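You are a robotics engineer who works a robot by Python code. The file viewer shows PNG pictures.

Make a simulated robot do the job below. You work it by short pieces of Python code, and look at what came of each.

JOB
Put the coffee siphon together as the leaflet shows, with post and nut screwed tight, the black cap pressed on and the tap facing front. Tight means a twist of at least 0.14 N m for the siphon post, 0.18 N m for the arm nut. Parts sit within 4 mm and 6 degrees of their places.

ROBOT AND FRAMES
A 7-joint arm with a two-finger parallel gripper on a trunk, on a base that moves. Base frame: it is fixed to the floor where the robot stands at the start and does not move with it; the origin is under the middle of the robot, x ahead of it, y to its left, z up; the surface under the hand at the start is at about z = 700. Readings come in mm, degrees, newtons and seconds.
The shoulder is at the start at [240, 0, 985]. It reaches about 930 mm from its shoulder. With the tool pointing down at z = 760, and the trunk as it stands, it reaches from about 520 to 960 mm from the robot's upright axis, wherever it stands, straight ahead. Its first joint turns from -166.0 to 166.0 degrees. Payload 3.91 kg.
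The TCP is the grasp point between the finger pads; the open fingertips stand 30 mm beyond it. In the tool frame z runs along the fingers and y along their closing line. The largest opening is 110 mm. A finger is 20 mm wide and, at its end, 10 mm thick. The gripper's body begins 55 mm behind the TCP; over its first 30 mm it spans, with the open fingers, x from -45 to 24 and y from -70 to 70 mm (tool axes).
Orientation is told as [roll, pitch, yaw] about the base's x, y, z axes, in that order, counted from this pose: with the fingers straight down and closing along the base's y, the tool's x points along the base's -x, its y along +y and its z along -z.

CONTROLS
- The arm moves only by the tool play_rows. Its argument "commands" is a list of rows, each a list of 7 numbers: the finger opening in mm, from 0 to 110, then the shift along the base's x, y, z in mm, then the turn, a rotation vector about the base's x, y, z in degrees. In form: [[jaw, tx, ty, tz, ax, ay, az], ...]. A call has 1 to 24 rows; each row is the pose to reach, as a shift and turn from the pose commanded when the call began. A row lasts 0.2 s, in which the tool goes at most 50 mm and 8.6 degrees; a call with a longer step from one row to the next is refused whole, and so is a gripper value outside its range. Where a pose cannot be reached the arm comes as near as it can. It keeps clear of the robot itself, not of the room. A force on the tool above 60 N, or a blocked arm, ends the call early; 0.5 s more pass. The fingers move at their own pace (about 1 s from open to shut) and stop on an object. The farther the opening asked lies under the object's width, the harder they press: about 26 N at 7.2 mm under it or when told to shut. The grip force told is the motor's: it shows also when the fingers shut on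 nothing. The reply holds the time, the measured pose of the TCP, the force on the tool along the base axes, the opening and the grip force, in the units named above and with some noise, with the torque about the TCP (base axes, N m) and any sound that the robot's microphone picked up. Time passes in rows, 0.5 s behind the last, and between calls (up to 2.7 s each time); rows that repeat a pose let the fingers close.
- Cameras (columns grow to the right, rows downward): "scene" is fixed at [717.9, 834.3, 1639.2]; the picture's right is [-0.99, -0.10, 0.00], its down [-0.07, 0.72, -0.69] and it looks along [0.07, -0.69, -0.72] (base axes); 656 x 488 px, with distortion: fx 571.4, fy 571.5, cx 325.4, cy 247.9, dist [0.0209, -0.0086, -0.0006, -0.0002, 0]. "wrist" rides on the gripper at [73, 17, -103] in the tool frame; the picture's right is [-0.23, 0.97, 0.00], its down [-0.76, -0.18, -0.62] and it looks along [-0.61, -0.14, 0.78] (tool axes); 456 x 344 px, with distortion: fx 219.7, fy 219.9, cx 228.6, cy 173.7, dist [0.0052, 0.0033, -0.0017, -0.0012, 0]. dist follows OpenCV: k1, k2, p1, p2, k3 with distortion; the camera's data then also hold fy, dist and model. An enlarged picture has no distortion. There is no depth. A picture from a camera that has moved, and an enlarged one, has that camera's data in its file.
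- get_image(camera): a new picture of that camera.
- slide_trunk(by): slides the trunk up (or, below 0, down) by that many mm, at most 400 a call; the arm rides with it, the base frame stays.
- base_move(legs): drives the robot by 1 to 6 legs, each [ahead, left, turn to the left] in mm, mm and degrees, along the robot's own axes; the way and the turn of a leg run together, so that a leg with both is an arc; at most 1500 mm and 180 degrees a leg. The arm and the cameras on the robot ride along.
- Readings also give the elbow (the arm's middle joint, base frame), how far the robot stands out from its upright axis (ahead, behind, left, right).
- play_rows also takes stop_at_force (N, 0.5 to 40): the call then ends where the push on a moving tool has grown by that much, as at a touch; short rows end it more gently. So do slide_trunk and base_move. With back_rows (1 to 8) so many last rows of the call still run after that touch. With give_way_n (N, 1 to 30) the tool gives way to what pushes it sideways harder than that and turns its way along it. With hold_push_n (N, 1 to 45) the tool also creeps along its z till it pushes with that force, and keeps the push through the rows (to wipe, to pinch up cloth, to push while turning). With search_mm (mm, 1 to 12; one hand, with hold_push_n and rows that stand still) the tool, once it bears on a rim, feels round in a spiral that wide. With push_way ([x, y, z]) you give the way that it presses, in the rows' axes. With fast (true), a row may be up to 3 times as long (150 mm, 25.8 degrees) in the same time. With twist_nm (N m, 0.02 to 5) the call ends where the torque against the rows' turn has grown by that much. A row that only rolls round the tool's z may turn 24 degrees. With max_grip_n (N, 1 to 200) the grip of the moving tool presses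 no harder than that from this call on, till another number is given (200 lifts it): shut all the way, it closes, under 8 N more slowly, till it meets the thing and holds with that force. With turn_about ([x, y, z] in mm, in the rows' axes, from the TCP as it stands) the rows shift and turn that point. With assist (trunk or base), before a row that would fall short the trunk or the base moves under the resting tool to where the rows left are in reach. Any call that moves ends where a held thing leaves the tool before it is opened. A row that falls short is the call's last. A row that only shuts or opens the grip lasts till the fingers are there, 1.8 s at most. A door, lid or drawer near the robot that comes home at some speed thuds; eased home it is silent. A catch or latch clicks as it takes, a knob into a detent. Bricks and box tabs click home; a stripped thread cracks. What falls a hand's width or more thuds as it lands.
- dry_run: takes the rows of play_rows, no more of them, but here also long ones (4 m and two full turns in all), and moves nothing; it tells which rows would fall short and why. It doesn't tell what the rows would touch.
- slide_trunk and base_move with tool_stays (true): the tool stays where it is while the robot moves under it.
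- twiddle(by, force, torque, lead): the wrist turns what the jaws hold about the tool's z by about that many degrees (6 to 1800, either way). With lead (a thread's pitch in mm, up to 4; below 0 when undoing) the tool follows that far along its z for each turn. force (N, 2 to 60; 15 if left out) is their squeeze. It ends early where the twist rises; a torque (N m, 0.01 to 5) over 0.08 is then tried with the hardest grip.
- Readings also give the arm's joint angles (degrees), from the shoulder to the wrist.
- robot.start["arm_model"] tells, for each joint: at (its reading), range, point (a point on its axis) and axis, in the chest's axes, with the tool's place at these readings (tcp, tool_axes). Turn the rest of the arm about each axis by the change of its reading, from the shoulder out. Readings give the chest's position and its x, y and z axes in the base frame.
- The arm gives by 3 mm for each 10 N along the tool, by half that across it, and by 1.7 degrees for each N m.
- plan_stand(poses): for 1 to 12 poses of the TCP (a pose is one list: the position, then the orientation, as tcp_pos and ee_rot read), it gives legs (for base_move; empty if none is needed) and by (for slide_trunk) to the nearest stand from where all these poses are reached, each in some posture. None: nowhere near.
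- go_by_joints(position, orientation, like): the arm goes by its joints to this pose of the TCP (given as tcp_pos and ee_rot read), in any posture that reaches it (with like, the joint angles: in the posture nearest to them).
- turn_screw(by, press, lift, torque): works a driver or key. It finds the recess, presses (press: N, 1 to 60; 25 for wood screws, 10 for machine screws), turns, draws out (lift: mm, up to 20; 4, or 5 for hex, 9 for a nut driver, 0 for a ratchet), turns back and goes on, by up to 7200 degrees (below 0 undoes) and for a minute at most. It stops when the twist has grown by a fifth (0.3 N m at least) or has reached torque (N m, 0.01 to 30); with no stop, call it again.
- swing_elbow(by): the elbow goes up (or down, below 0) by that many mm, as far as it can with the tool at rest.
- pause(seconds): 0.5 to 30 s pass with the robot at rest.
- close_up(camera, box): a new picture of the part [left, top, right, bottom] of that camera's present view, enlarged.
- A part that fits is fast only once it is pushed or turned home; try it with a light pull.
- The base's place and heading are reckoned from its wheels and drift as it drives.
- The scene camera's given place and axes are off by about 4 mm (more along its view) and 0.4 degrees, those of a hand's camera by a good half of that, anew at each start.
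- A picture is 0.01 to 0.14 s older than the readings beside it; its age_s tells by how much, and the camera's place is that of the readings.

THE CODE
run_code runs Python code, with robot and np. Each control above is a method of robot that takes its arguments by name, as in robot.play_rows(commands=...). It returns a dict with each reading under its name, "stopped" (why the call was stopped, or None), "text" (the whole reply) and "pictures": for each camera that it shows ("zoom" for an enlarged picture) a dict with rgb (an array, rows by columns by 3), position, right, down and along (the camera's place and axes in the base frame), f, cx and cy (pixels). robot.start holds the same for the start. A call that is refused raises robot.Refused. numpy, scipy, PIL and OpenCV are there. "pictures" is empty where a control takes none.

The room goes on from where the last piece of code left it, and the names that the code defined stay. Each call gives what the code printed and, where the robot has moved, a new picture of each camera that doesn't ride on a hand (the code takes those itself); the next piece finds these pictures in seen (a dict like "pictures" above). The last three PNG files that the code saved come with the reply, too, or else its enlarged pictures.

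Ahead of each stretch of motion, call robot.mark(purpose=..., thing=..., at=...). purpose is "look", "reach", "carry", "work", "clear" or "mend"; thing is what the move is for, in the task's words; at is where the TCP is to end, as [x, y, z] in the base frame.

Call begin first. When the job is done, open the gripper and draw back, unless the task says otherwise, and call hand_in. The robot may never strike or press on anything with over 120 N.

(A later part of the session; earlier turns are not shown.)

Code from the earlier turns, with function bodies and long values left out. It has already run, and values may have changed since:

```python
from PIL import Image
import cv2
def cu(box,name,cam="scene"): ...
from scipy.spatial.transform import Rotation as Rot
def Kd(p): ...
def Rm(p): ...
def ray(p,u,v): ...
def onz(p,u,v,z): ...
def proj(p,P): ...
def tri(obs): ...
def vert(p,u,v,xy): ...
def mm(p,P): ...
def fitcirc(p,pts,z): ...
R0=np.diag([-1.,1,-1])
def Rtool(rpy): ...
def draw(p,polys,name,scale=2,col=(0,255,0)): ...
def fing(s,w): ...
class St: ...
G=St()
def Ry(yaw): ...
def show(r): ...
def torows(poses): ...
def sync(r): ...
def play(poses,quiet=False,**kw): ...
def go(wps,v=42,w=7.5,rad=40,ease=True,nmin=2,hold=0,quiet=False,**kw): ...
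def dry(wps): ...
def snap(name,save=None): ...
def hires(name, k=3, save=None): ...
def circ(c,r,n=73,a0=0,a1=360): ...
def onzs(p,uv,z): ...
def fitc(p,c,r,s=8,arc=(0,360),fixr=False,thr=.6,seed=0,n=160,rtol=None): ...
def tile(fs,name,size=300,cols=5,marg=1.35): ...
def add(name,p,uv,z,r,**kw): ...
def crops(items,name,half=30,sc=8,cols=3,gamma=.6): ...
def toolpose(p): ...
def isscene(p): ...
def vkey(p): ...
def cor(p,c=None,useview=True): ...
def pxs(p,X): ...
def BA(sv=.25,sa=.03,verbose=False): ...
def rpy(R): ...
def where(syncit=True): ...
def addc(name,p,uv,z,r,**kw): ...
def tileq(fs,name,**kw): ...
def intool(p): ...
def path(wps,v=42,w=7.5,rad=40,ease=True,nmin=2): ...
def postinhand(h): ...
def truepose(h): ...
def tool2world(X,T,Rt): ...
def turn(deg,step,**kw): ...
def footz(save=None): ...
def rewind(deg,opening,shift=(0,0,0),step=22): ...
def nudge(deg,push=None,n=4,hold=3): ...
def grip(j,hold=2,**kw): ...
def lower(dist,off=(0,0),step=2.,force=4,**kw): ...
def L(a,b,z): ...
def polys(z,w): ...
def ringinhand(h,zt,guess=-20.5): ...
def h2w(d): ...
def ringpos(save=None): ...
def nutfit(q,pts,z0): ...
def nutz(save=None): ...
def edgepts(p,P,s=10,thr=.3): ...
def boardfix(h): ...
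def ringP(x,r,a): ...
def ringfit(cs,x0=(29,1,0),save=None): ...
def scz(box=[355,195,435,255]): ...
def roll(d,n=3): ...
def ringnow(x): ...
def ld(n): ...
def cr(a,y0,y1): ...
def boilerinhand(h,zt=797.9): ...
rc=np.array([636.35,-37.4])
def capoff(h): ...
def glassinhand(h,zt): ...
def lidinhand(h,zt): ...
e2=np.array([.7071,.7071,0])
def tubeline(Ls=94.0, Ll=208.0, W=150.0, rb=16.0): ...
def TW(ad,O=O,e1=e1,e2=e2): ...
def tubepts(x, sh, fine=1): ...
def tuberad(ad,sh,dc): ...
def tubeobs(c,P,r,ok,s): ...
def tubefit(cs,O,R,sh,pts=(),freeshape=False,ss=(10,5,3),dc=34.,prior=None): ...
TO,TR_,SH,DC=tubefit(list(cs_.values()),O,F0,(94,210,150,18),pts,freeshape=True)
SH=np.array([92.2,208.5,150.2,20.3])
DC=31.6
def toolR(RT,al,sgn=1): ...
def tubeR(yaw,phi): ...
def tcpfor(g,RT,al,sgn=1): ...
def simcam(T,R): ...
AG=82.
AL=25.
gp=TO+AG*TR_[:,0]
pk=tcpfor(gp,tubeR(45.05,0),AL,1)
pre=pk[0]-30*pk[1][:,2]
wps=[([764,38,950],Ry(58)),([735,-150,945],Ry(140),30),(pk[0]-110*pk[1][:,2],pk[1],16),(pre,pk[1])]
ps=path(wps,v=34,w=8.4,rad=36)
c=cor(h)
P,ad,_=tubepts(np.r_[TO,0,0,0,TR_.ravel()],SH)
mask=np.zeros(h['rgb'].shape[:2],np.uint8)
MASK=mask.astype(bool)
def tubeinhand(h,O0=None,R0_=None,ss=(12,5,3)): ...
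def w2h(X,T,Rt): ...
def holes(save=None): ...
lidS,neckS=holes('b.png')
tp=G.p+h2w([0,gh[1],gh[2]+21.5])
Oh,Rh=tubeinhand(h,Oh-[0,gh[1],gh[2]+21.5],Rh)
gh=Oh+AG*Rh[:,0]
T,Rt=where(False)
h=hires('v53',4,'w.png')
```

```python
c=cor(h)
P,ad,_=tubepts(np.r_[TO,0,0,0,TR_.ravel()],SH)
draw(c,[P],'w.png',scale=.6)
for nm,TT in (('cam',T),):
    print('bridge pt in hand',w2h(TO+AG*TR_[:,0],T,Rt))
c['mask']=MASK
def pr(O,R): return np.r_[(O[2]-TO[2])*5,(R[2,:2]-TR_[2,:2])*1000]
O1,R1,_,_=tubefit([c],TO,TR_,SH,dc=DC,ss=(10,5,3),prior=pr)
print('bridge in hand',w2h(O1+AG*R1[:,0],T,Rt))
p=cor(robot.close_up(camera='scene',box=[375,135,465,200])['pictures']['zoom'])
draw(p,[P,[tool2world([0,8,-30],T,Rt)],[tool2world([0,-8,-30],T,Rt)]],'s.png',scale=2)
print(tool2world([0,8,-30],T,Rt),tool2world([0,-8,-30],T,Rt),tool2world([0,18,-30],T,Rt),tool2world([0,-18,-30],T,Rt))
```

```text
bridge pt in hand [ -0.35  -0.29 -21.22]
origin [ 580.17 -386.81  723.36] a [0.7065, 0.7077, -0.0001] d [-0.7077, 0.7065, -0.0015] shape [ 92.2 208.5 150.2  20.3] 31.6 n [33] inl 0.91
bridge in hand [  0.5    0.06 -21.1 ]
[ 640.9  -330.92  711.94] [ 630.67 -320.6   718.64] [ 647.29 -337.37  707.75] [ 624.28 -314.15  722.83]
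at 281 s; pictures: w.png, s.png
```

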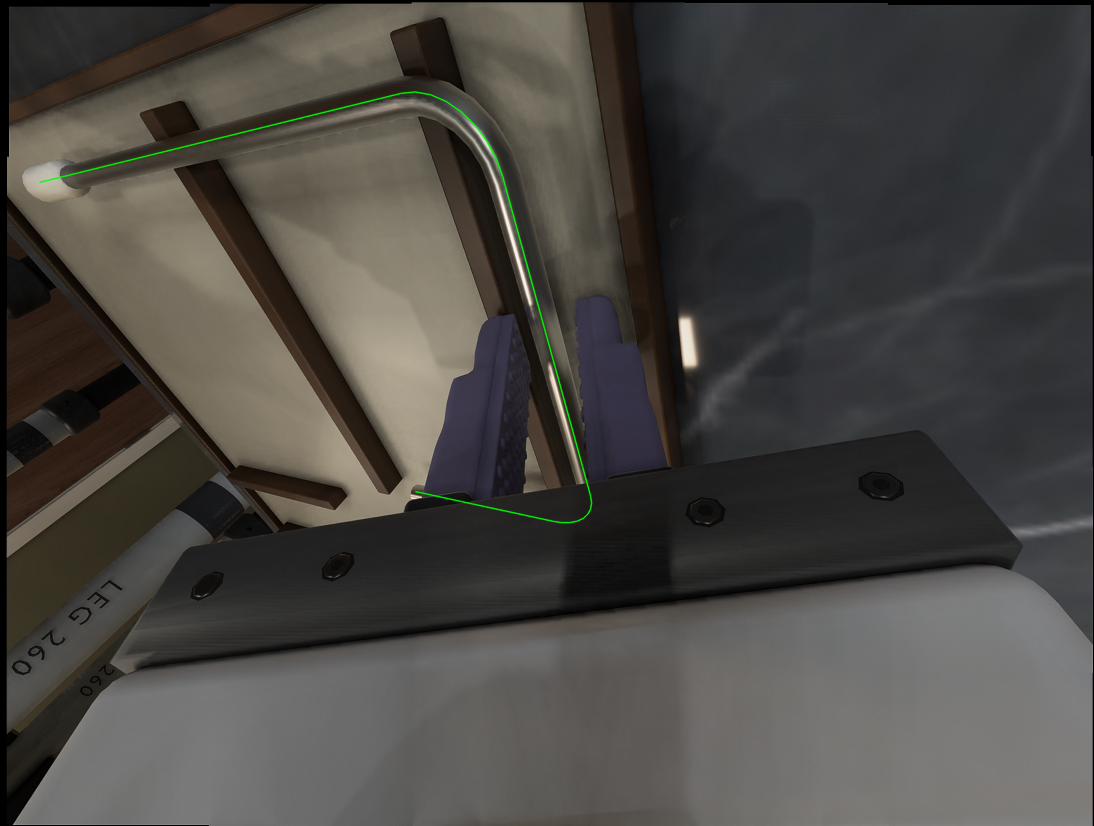

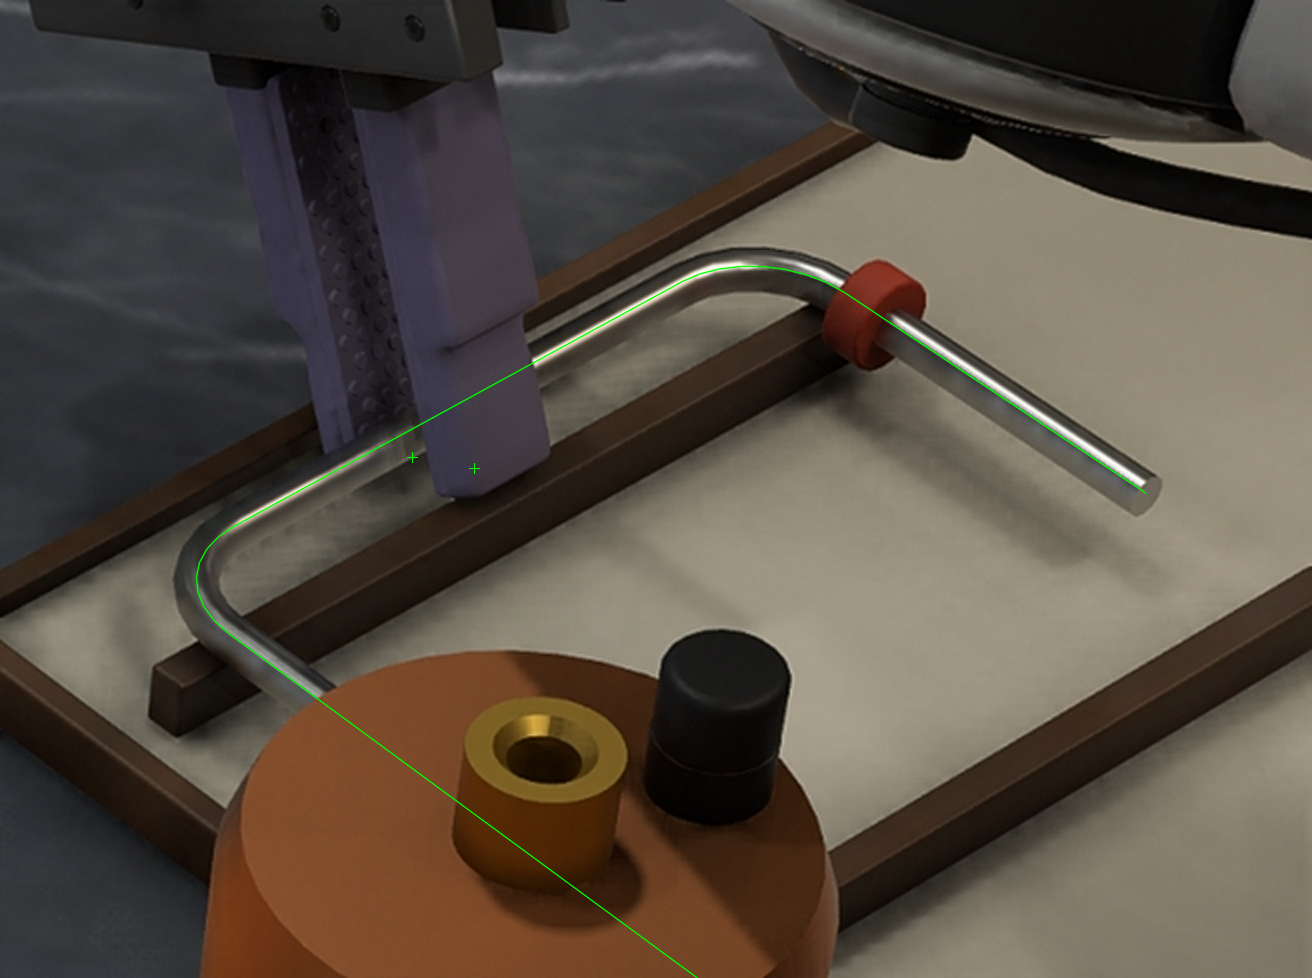

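```python
robot.mark(purpose="reach",thing="siphon tube",at=[644.7,-334.4,742.8])
pb=G.p-3.2*G.R[:,2]
r=play([(pb,G.R.copy(),16.),(pb,G.R.copy(),0.),(pb,G.R.copy(),0.),(pb,G.R.copy(),0.)])
T0,Rt0=where(False)
h0=hires('v54',4)
if r['gripper_width']>4:
    robot.mark(purpose="carry",thing="siphon tube",at=(pb+[0,0,60]).tolist())
    r=go([(pb+[0,0,60],None)],v=14,hold=2)
    T,Rt=where(False)
    h=hires('v55',4,'w.png')
    p=cor(cu([365,115,475,215],'s.png'))
```

```text
t 282.7 tcp [642.8, -334.5, 742.4] rot [-24.9, 0.1, -135.2] F [-0.1, -0.5, -0.4] M [-0.01, -0.02, 0.0] w 6.7 gf 25.8 stopped: None
   j [6.4, 101.7, 114.5, 75.4, 59.0, 91.8, -118.8] elbow [587.5, -72.8, 1041.5] chest [139.4, -0.9, 983.4] base [0.7, -1.3, -0.1]
   >> ['mean force: [0.16, 0.51, 0.49]', "joints allow a turn about the tool's z of: [290.0, -60.0]"]
cam-derived tcp [ 644.2  -333.19  742.14] rpy [ -25.02    0.22 -135.17] | minus cmd [ 0.42  0.05 -1.6 ] [ 0.17 -0.15 -0.22]
t 284.4 tcp [642.1, -334.8, 802.7] rot [-25.1, -0.3, -135.2] F [0.8, 0.1, -0.3] M [-0.05, -0.04, -0.03] w 6.7 gf 26.8 stopped: None
   j [5.3, 106.5, 111.2, 76.1, 55.5, 96.2, -118.9] elbow [584.1, -66.0, 1072.6] chest [139.4, -0.9, 983.4] base [0.7, -1.3, -0.1]
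   >> ['mean force: [0.47, 0.04, 0.11]', "joints allow a turn about the tool's z of: [300.0, -70.0]"]
cam-derived tcp [ 643.48 -333.48  801.85] rpy [ -25.1    -0.19 -135.14] | minus cmd [-0.31 -0.24 -1.89] [-0.06  0.21 -0.19]
at 284 s; pictures: scene, w.png, s.png
```

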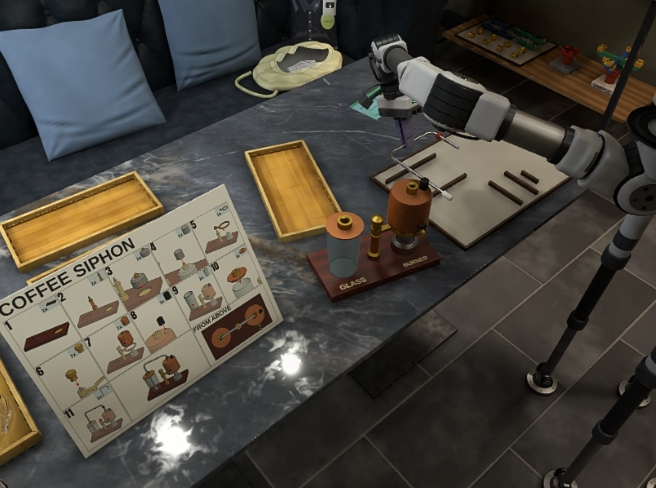

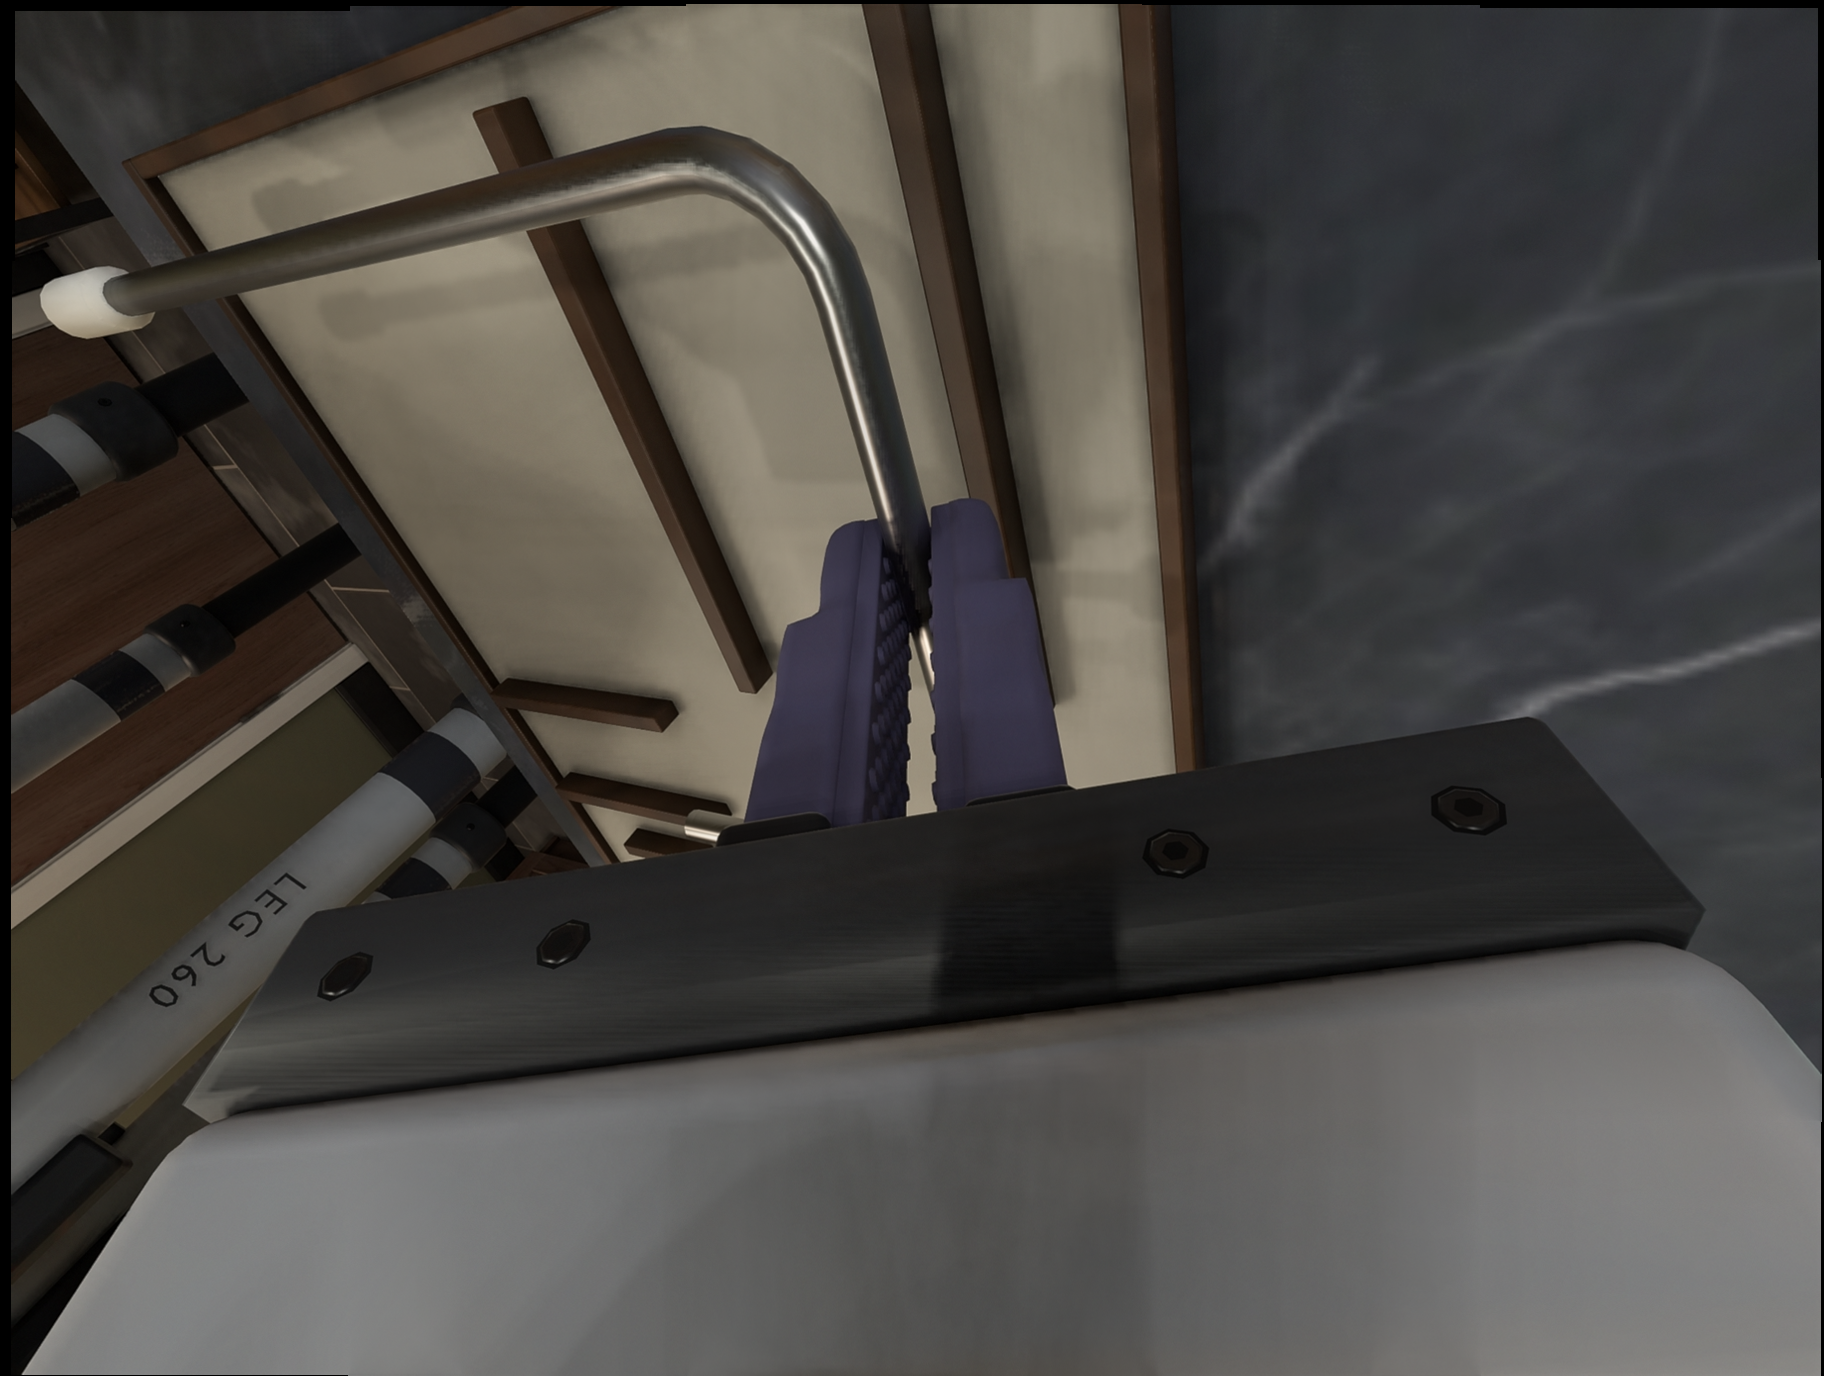

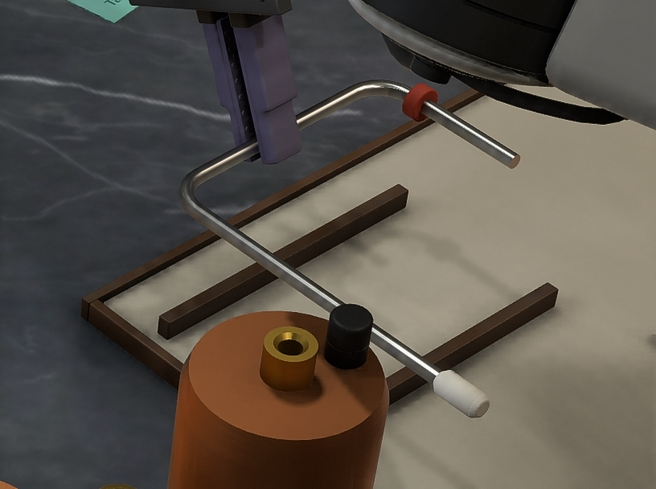

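```python
c=cor(h);c['mask']=MASK
Og=TO+[0,0,60]
O1,R1,_,_=tubefit([c,p],Og,TR_,SH,dc=DC,ss=(10,5,3))
Oh=Rt.T@(O1-T);Rh=Rt.T@R1
print('bridge in hand',w2h(O1+AG*R1[:,0],T,Rt), 'rot vs plan',np.degrees(Rot.from_matrix(Rh.T@(toolR(TR_,AL).T@TR_)).as_rotvec()))
aax=np.array([np.cos(np.radians(31.0)),np.sin(np.radians(31.0)),0])
gf=np.array([neckS[0],neckS[1],927.1])+AG*aax
print(gf,neckS,lidS)
W_=[tcpfor([660,-290,950],tubeR(40,45),AL),tcpfor([700,-230,1060],tubeR(33,90),AL),tcpfor([712,-70,1098],tubeR(31,90),AL),tcpfor(gf+[0,0,162],tubeR(31,90),AL)]
ps=path(W_,v=40,w=7,rad=60)
print(len(ps))
def cyl(P,c,r,zt):
    dr=np.maximum(np.hypot(P[:,0]-c[0],P[:,1]-c[1])-r,0);dz=np.maximum(P[:,2]-zt,0);return np.hypot(dr,dz).min()
for q,R,_ in ps:
    P,_,_=tubepts(np.r_[q+R@Oh,0,0,0,(R@Rh).ravel()],SH)
    print(q.round(0),'boiler',round(cyl(P,neckS,50,900)),'glass',round(cyl(P,lidS,42,861)),'minz',round(P[:,2].min()),'fil',P[-1].round(0))
print(robot.dry_run(commands=torows(ps[:24]))['text'])
print(dry(W_))
```

```text
origin [ 579.55 -386.18  784.24] a [0.7046, 0.7095, -0.0098] d [-0.7095, 0.7046, 0.0059] shape [ 92.2 208.5 150.2  20.3] 31.6 n [34, 53] inl 0.97
bridge in hand [  0.43   0.37 -20.16] rot vs plan [-0.23 -0.37 -0.34]
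[707.23   4.74 927.1 ] [636.94 -37.5  895.4 ] [764.05  39.89 860.7 ]
21
[ 645. -329.  819.] boiler 83 glass 235 minz 785 fil [ 541. -129.  785.]
[ 647. -322.  843.] boiler 74 glass 227 minz 785 fil [ 549. -124.  785.]
[ 648. -314.  868.] boiler 65 glass 219 minz 785 fil [ 558. -122.  785.]
[ 650. -307.  893.] boiler 58 glass 210 minz 787 fil [ 570. -122.  787.]
[ 652. -300.  917.] boiler 52 glass 202 minz 790 fil [ 583. -124.  790.]
[ 654. -292.  941.] boiler 47 glass 193 minz 795 fil [ 598. -126.  795.]
[ 658. -282.  964.] boiler 44 glass 183 minz 800 fil [ 616. -129.  800.]
[ 661. -273.  981.] boiler 48 glass 177 minz 802 fil [ 634. -136.  802.]
[ 665. -264.  997.] boiler 58 glass 173 minz 804 fil [ 653. -144.  804.]
[ 670. -255. 1012.] boiler 71 glass 171 minz 808 fil [ 673. -153.  808.]
[ 675. -244. 1026.] boiler 87 glass 172 minz 815 fil [ 694. -162.  815.]
[ 679. -233. 1040.] boiler 104 glass 175 minz 823 fil [ 715. -171.  823.]
[ 683. -220. 1051.] boiler 122 glass 179 minz 833 fil [ 735. -179.  833.]
[ 687. -205. 1062.] boiler 137 glass 182 minz 845 fil [ 753. -184.  845.]
[ 692. -171. 1079.] boiler 116 glass 148 minz 861 fil [ 758. -150.  861.]
[ 696. -134. 1088.] boiler 96 glass 112 minz 871 fil [ 762. -114.  871.]
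[ 698.  -97. 1097.] boiler 84 glass 77 minz 880 fil [765. -77. 880.]
[ 700.  -59. 1103.] boiler 80 glass 45 minz 885 fil [767. -40. 885.]
[ 700.  -20. 1103.] boiler 84 glass 25 minz 886 fil [766.  -2. 886.]
[ 698.    8. 1100.] boiler 93 glass 22 minz 883 fil [764.  27. 883.]
[ 697.   21. 1098.] boiler 98 glass 20 minz 881 fil [763.  40. 881.]
every row is in reach
every row is in reach
at 284 s; pictures: scene
```

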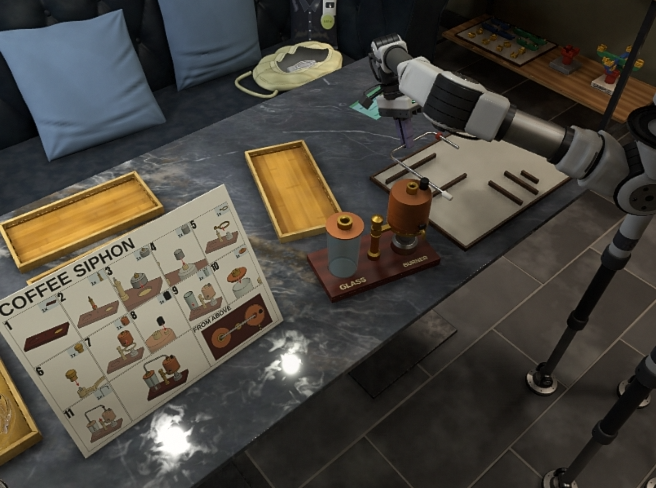

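```python
am=robot.start['arm_model'];print(am)
print({k:v for k,v in G.last.items() if k not in('text','pictures')})
```

```text
{'at': [14.98, 109.55, 76.23, 88.1, 70.33, 103.59, 72.2], 'range': [[-164.0, 164.0], [-66.0, 124.0], [-147.0, 147.0], [2.0, 147.0], [-164.0, 164.0], [-115.0, 115.0], [-172.0, 172.0]], 'point': [[100.0, 0.0, 100.0], [100.0, 0.0, 0.0], [198.3, -26.3, 36.1], [416.2, -120.1, 128.4], [414.4, -234.2, 167.0], [341.5, -460.7, 224.6], [341.5, -460.7, 154.6]], 'axis': [[0.0, 0.0, -1.0], [-0.2585, -0.966, 0.0], [0.9103, -0.2436, 0.3346], [0.2525, -0.3139, -0.9153], [-0.2975, -0.9253, 0.2352], [0.952, -0.3062, -0.0002], [-0.0003, -0.0002, -1.0]], 'slides': [False, False, False, False, False, False, False], 'tcp': [341.5, -460.7, 19.6], 'tool_axes': [[-1.0, 0.0006, 0.0003], [0.0006, 1.0, -0.0002], [-0.0003, -0.0002, -1.0]]}
{'stopped': None, 'time': 284.4, 'tcp_pos': [642.1, -334.8, 802.7], 'ee_rot': [-25.1, -0.3, -135.2], 'contact_force': [0.8, 0.1, -0.3], 'mean force': [0.47, 0.04, 0.11], 'torque': [-0.05, -0.04, -0.03], 'gripper_width': 6.7, 'grip_force': 26.8, 'joint angles': [5.3, 106.5, 111.2, 76.1, 55.5, 96.2, -118.9], 'elbow': [584.1, -66.0, 1072.6], "joints allow a turn about the tool's z of": [300.0, -70.0], 'trunk travel left (down, up)': [-498.0, 184.0], 'robot x, y, heading': [0.7, -1.3, -0.1], 'stands out': [766.0, 340.0, 340.0, 450.0], 'chest position': [139.4, -0.9, 983.4], 'chest axes': [[1.0, 0.0, 0.0], [0.0, 1.0, 0.0], [0.0, 0.0, 1.0]]}
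at 284 s; pictures: none, as the robot has not moved
```

```python
def afk(q,ch=np.array([139.4,-.9,983.4])):
    R=np.eye(3);t=np.zeros(3);Ps=[];As=[]
    for i in range(7):
        p_=np.array(am['point'][i]);a_=np.array(am['axis'][i]);a_=a_/np.linalg.norm(a_)
        Ps.append(R@p_+t+ch);As.append(R@a_)
        Ri=Rot.from_rotvec(a_*np.radians(q[i]-am['at'][i])).as_matrix()
        t=t+R@(p_-Ri@p_);R=R@Ri
    return R@np.array(am['tcp'])+t+ch,R@np.array(am['tool_axes']).T,np.array(Ps),np.array(As)
q=np.array(G.last['joint angles']);x,R,Ps,As=afk(q);print(x,Ps[3],rpy(R))
fin=[tcpfor(gf+[0,0,dz],tubeR(31,90),AL) for dz in(120,80,40,0)]
for tp,tR,*_ in ps+fin:
    for it in range(30):
        x,R,Ps,As=afk(q);e=np.r_[(tp-x)/300,Rot.from_matrix(tR@R.T).as_rotvec()]
        J=np.r_[np.cross(As,x-Ps).T/300,As.T];q=q+np.degrees(.5*J.T@np.linalg.solve(J@J.T+1e-4*np.eye(6),e))
    print(tp.round(0),'elbow',Ps[3].round(0),'wrist',Ps[5].round(0),q.round(0))
```

```text
[ 642.4  -335.51  803.81] [ 583.73  -65.91 1073.41] [ -25.1    -0.36 -135.23]
[ 645. -329.  819.] elbow [ 582.  -47. 1090.] wrist [ 697. -381. 1010.] [   2.  109.  110.   81.   56.   93. -120.]
[ 647. -322.  843.] elbow [ 576.  -19. 1114.] wrist [ 683. -357. 1042.] [  -3.  113.  106.   87.   58.   88. -121.]
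[ 648. -314.  868.] elbow [ 568.    9. 1135.] wrist [ 668. -333. 1071.] [  -8.  116.  103.   92.   59.   84. -121.]
[ 650. -307.  893.] elbow [ 557.   36. 1153.] wrist [ 654. -308. 1098.] [ -13.  119.   99.   97.   61.   79. -121.]
[ 652. -300.  917.] elbow [ 544.   62. 1169.] wrist [ 639. -284. 1121.] [ -18.  121.   95.  102.   62.   75. -122.]
[ 654. -292.  941.] elbow [ 529.   89. 1180.] wrist [ 626. -258. 1142.] [ -24.  123.   91.  106.   64.   70. -122.]
[ 658. -282.  964.] elbow [ 514.  116. 1187.] wrist [ 615. -230. 1158.] [ -30.  124.   86.  109.   66.   66. -121.]
[ 661. -273.  981.] elbow [ 502.  142. 1187.] wrist [ 606. -204. 1166.] [ -35.  124.   82.  113.   69.   61. -121.]
[ 665. -264.  997.] elbow [ 490.  168. 1182.] wrist [ 599. -177. 1170.] [ -41.  122.   79.  116.   72.   56. -121.]
[ 670. -255. 1012.] elbow [ 479.  193. 1173.] wrist [ 594. -151. 1171.] [ -45.  120.   76.  119.   75.   51. -120.]
[ 675. -244. 1026.] elbow [ 468.  216. 1161.] wrist [ 590. -125. 1170.] [ -50.  118.   74.  121.   78.   47. -120.]
[ 679. -233. 1040.] elbow [ 458.  238. 1145.] wrist [ 587.  -99. 1165.] [ -53.  115.   72.  123.   81.   42. -119.]
[ 683. -220. 1051.] elbow [ 448.  259. 1125.] wrist [ 586.  -74. 1157.] [ -57.  111.   71.  125.   85.   37. -118.]
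[ 687. -205. 1062.] elbow [ 438.  277. 1102.] wrist [ 586.  -49. 1149.] [ -60.  107.   70.  126.   87.   33. -116.]
[ 692. -171. 1079.] elbow [ 423.  295. 1083.] wrist [ 593.  -14. 1165.] [ -63.  104.   66.  125.   78.   37. -105.]
[ 696. -134. 1088.] elbow [ 409.  310. 1059.] wrist [ 597.   24. 1175.] [-67. 100.  63. 123.  72.  42. -96.]
[ 698.  -97. 1097.] elbow [ 395.  321. 1038.] wrist [ 601.   62. 1183.] [-69.  96.  60. 121.  67.  47. -88.]
[ 700.  -59. 1103.] elbow [ 382.  330. 1019.] wrist [ 605.  101. 1189.] [-71.  93.  58. 118.  63.  52. -82.]
[ 700.  -20. 1103.] elbow [ 367.  337. 1002.] wrist [ 604.  139. 1190.] [-74.  90.  56. 116.  60.  56. -77.]
[ 698.    8. 1100.] elbow [355. 342. 989.] wrist [ 602.  167. 1186.] [-76.  88.  56. 115.  58.  59. -73.]
[ 697.   21. 1098.] elbow [350. 344. 983.] wrist [ 602.  181. 1185.] [-77.  87.  55. 114.  58.  61. -71.]
[ 697.   21. 1056.] elbow [340. 345. 955.] wrist [ 602.  181. 1143.] [-79.  83.  59. 117.  61.  59. -70.]
[ 697.   21. 1016.] elbow [330. 345. 929.] wrist [ 602.  181. 1103.] [-80.  79.  63. 120.  64.  57. -68.]
[697.  21. 976.] elbow [320. 342. 903.] wrist [ 602.  181. 1063.] [-82.  75.  68. 122.  67.  56. -65.]
[697.  21. 936.] elbow [310. 338. 877.] wrist [ 602.  181. 1023.] [-84.  71.  72. 123.  70.  55. -62.]
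at 284 s; pictures: none, as the robot has not moved
```

```python
robot.mark(purpose="carry",thing="siphon tube",at=W_[-1][0].round(1).tolist())
r=play(ps+[ps[-1]]*2)
T,Rt=where(False)
h=hires('v56',4,'w.png')
p=cor(cu([290,90,470,270],'s.png'))
```

```text
t 289.1 tcp [698.9, 22.0, 1097.9] rot [65.0, 0.1, -149.2] F [0.5, -0.5, -0.6] M [0.01, 0.04, 0.0] w 6.7 gf 25.6 stopped: None
   j [-70.5, 79.1, 48.0, 113.6, 66.1, 69.7, -76.2] elbow [387.6, 329.2, 936.1] chest [139.5, -1.0, 984.1] base [0.7, -1.3, -0.1]
   >> ['mean force: [-0.16, 0.43, -0.41]', "joints allow a turn about the tool's z of: [250.0, -120.0]"]
cam-derived tcp [ 699.69   22.7  1098.14] rpy [  64.89    0.06 -149.12] | minus cmd [ 2.5   1.26 -0.04] [ 0.13  0.   -0.12]
at 289 s; pictures: scene, w.png, s.png
```

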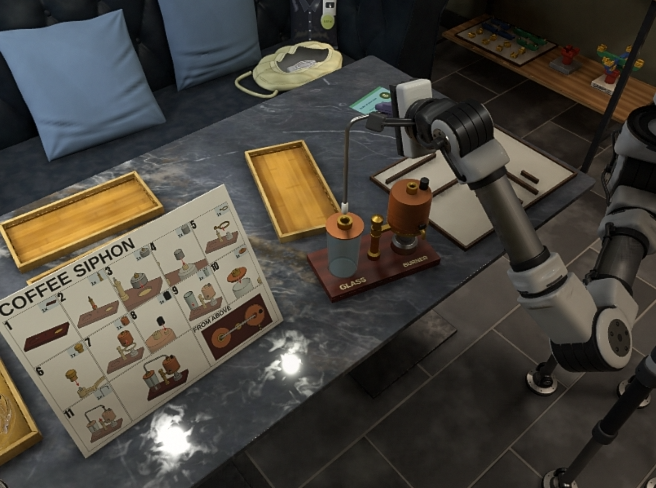

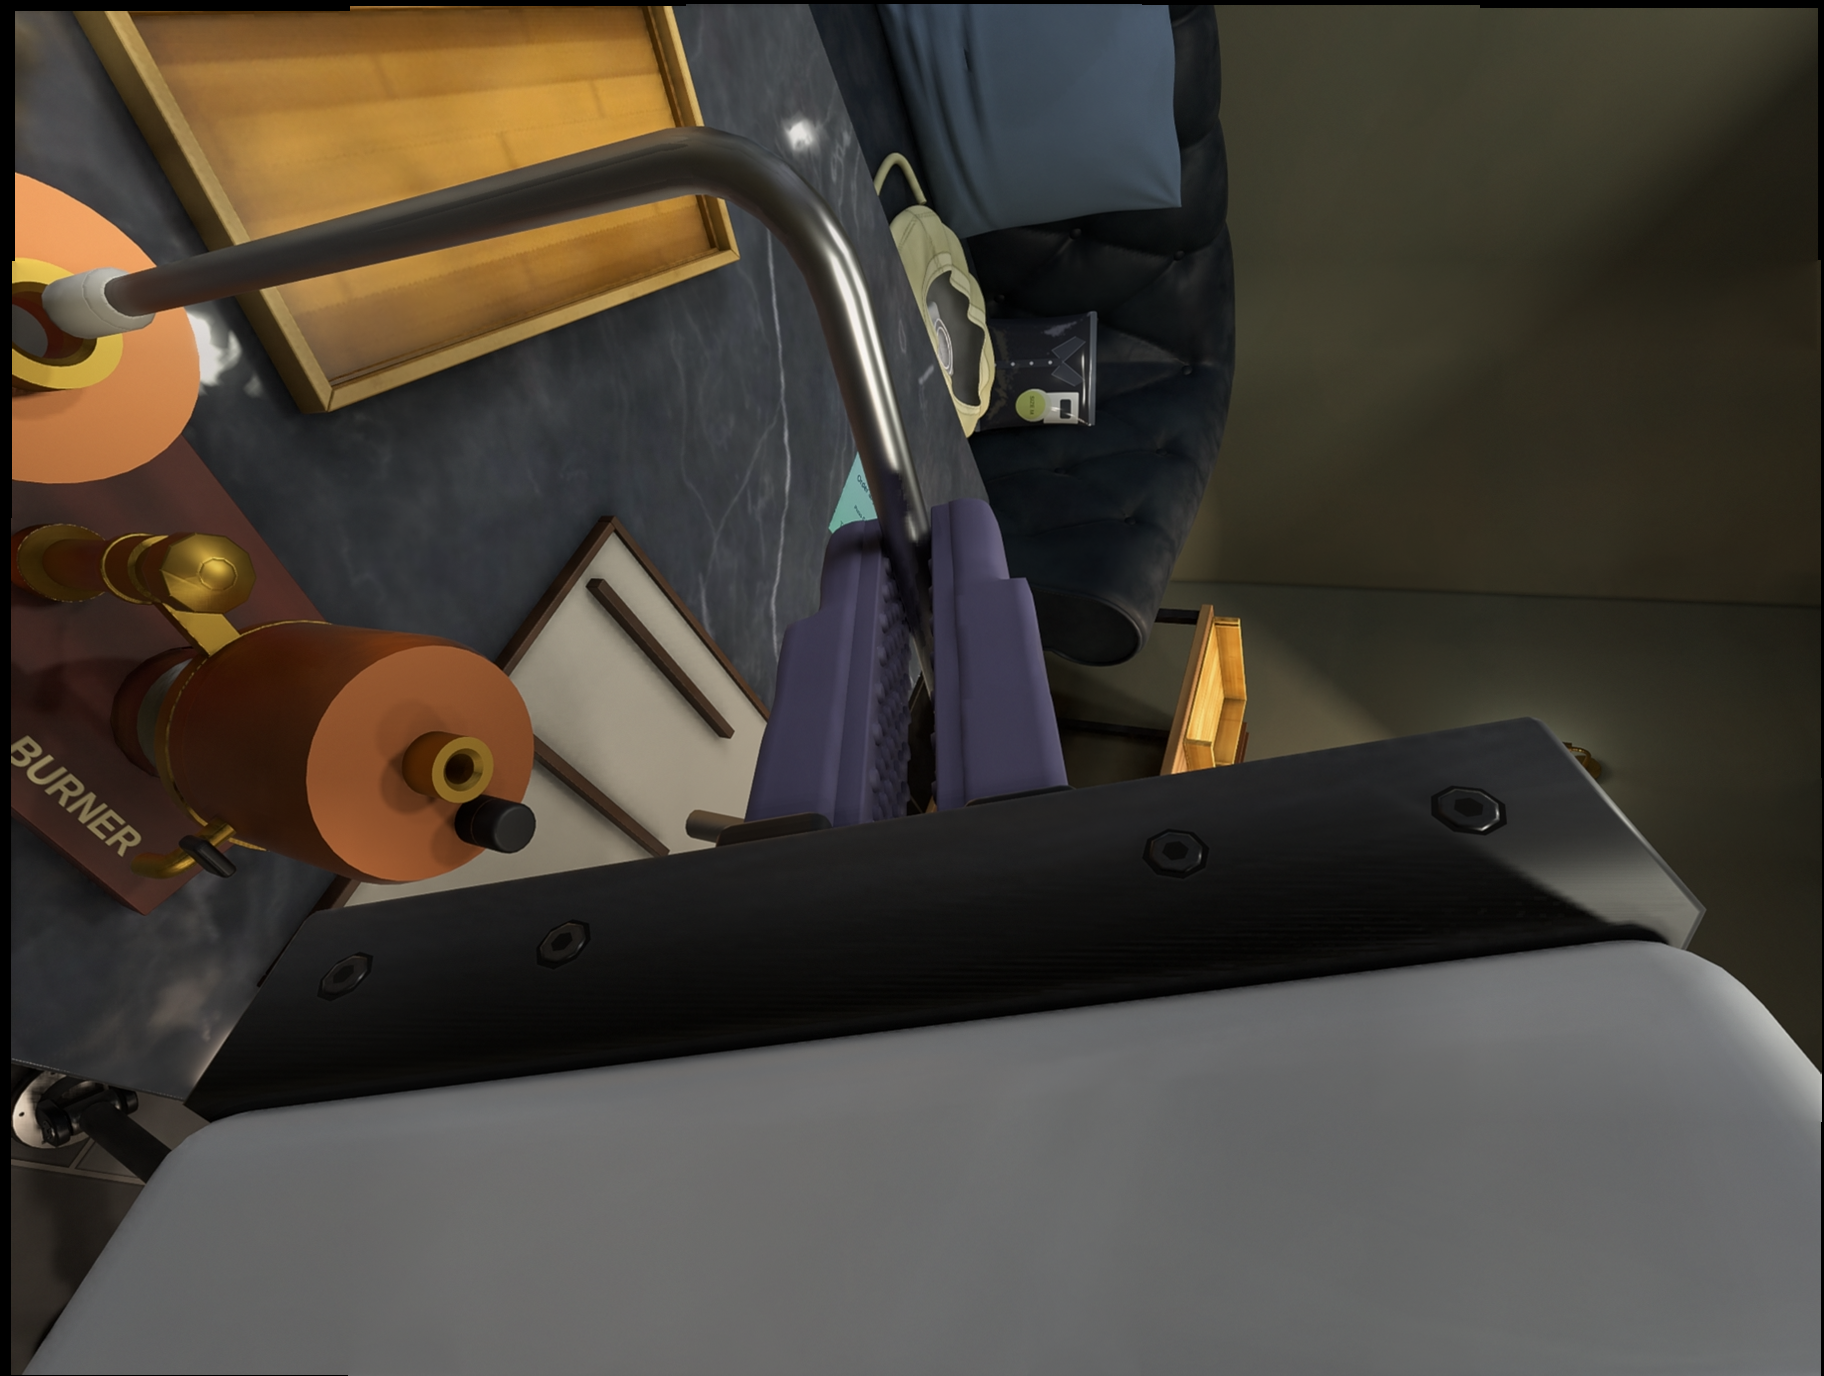

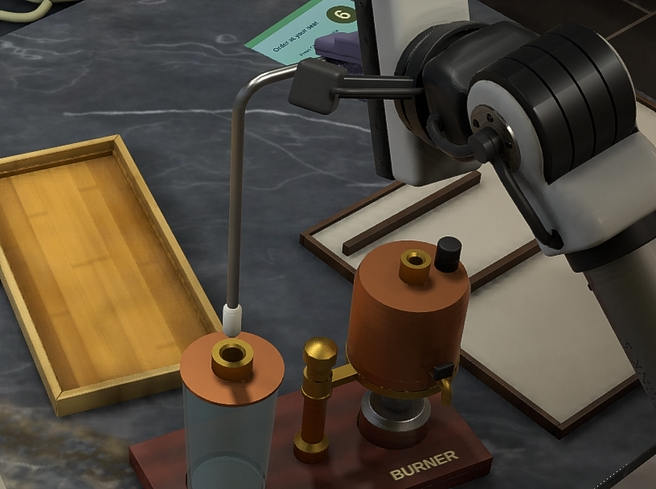

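```python
c=cor(h);c['mask']=MASK
pz=scz([305,165,385,245])
Oe,Re=T+Rt@Oh,Rt@Rh
print('pred',Oe,Re[:,0],Re[:,1],'fil',Oe+SH[2]*Re[:,0]+SH[1]*Re[:,1],'tip',Oe+SH[0]*Re[:,1])
O2,R2,_,_=tubefit([c,p,pz],Oe,Re,SH,dc=DC,ss=(6,4,3))
fil=O2+SH[2]*R2[:,0]+SH[1]*R2[:,1];tip=O2+SH[0]*R2[:,1];print('fil',fil,'tip',tip)
lh,nk=holes()
fl=fitc(c,[764.05,39.5,860.7],15,s=8,rtol=.5);fn=fitc(c,[*neckS],11,s=8,rtol=.5);fb=fitc(c,[*neckS[:2],879.4],40,s=8,rtol=.6);fl2=fitc(c,[764.05,39.5,846.6],38,s=8,rtol=.6)
for f in(fl,fl2,fn,fb):print('wrist',f['c'],f['r'],f['n'])
tile([fl,fl2,fn,fb],'t.png',size=400,cols=4)
P,_,_=tubepts(np.r_[O2,0,0,0,R2.ravel()],SH)
ext=[np.array([fil,fil+R2[:,1]*(fil[2]-860.7)]),circ(fil+R2[:,1]*(fil[2]-860.7),7),circ(fil,5),np.array([tip,tip+R2[:,1]*(tip[2]-895.4)]),circ(tip+R2[:,1]*(tip[2]-895.4),4)]
im=draw(c,[P]+ext,None,scale=2);Image.fromarray(im[400:1800,0:1600]).save('w.png')
pq=scz([325,190,365,235]);draw(pq,[P]+ext,'s.png',scale=2)
```

```text
pred [ 638.13  -34.95 1090.32] [ 0.86  0.51 -0.  ] [-0.01  0.   -1.  ] fil [766.04  41.87 881.1 ] tip [637.47 -34.7  998.12]
origin [ 639.22  -36.28 1091.9 ] a [0.8463, 0.5326, -0.0065] d [-0.0054, -0.0036, -1.0] shape [ 92.2 208.5 150.2  20.3] 31.6 n [30, 47, 12] inl 0.88
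fil [765.2   42.97 882.43] tip [638.72 -36.61 999.71]
[764.06  39.87 860.7 ] 15.02 0.95
[764.09  39.79 846.6 ] 38.03 0.95625
[636.95 -37.5  895.4 ] 11.02 0.93125
[637.01 -37.37 879.4 ] 40.0 0.89375
wrist [764.78  39.82 860.7 ] 14.99372556252197 0.5
wrist [764.76  39.87 846.6 ] 38.045679428524195 0.4625
wrist [637.68 -37.36 895.4 ] 11.074135496204251 0.99375
wrist [637.76 -37.25 879.4 ] 40.040047629412484 0.9125
at 289 s; pictures: t.png, w.png, s.png
```

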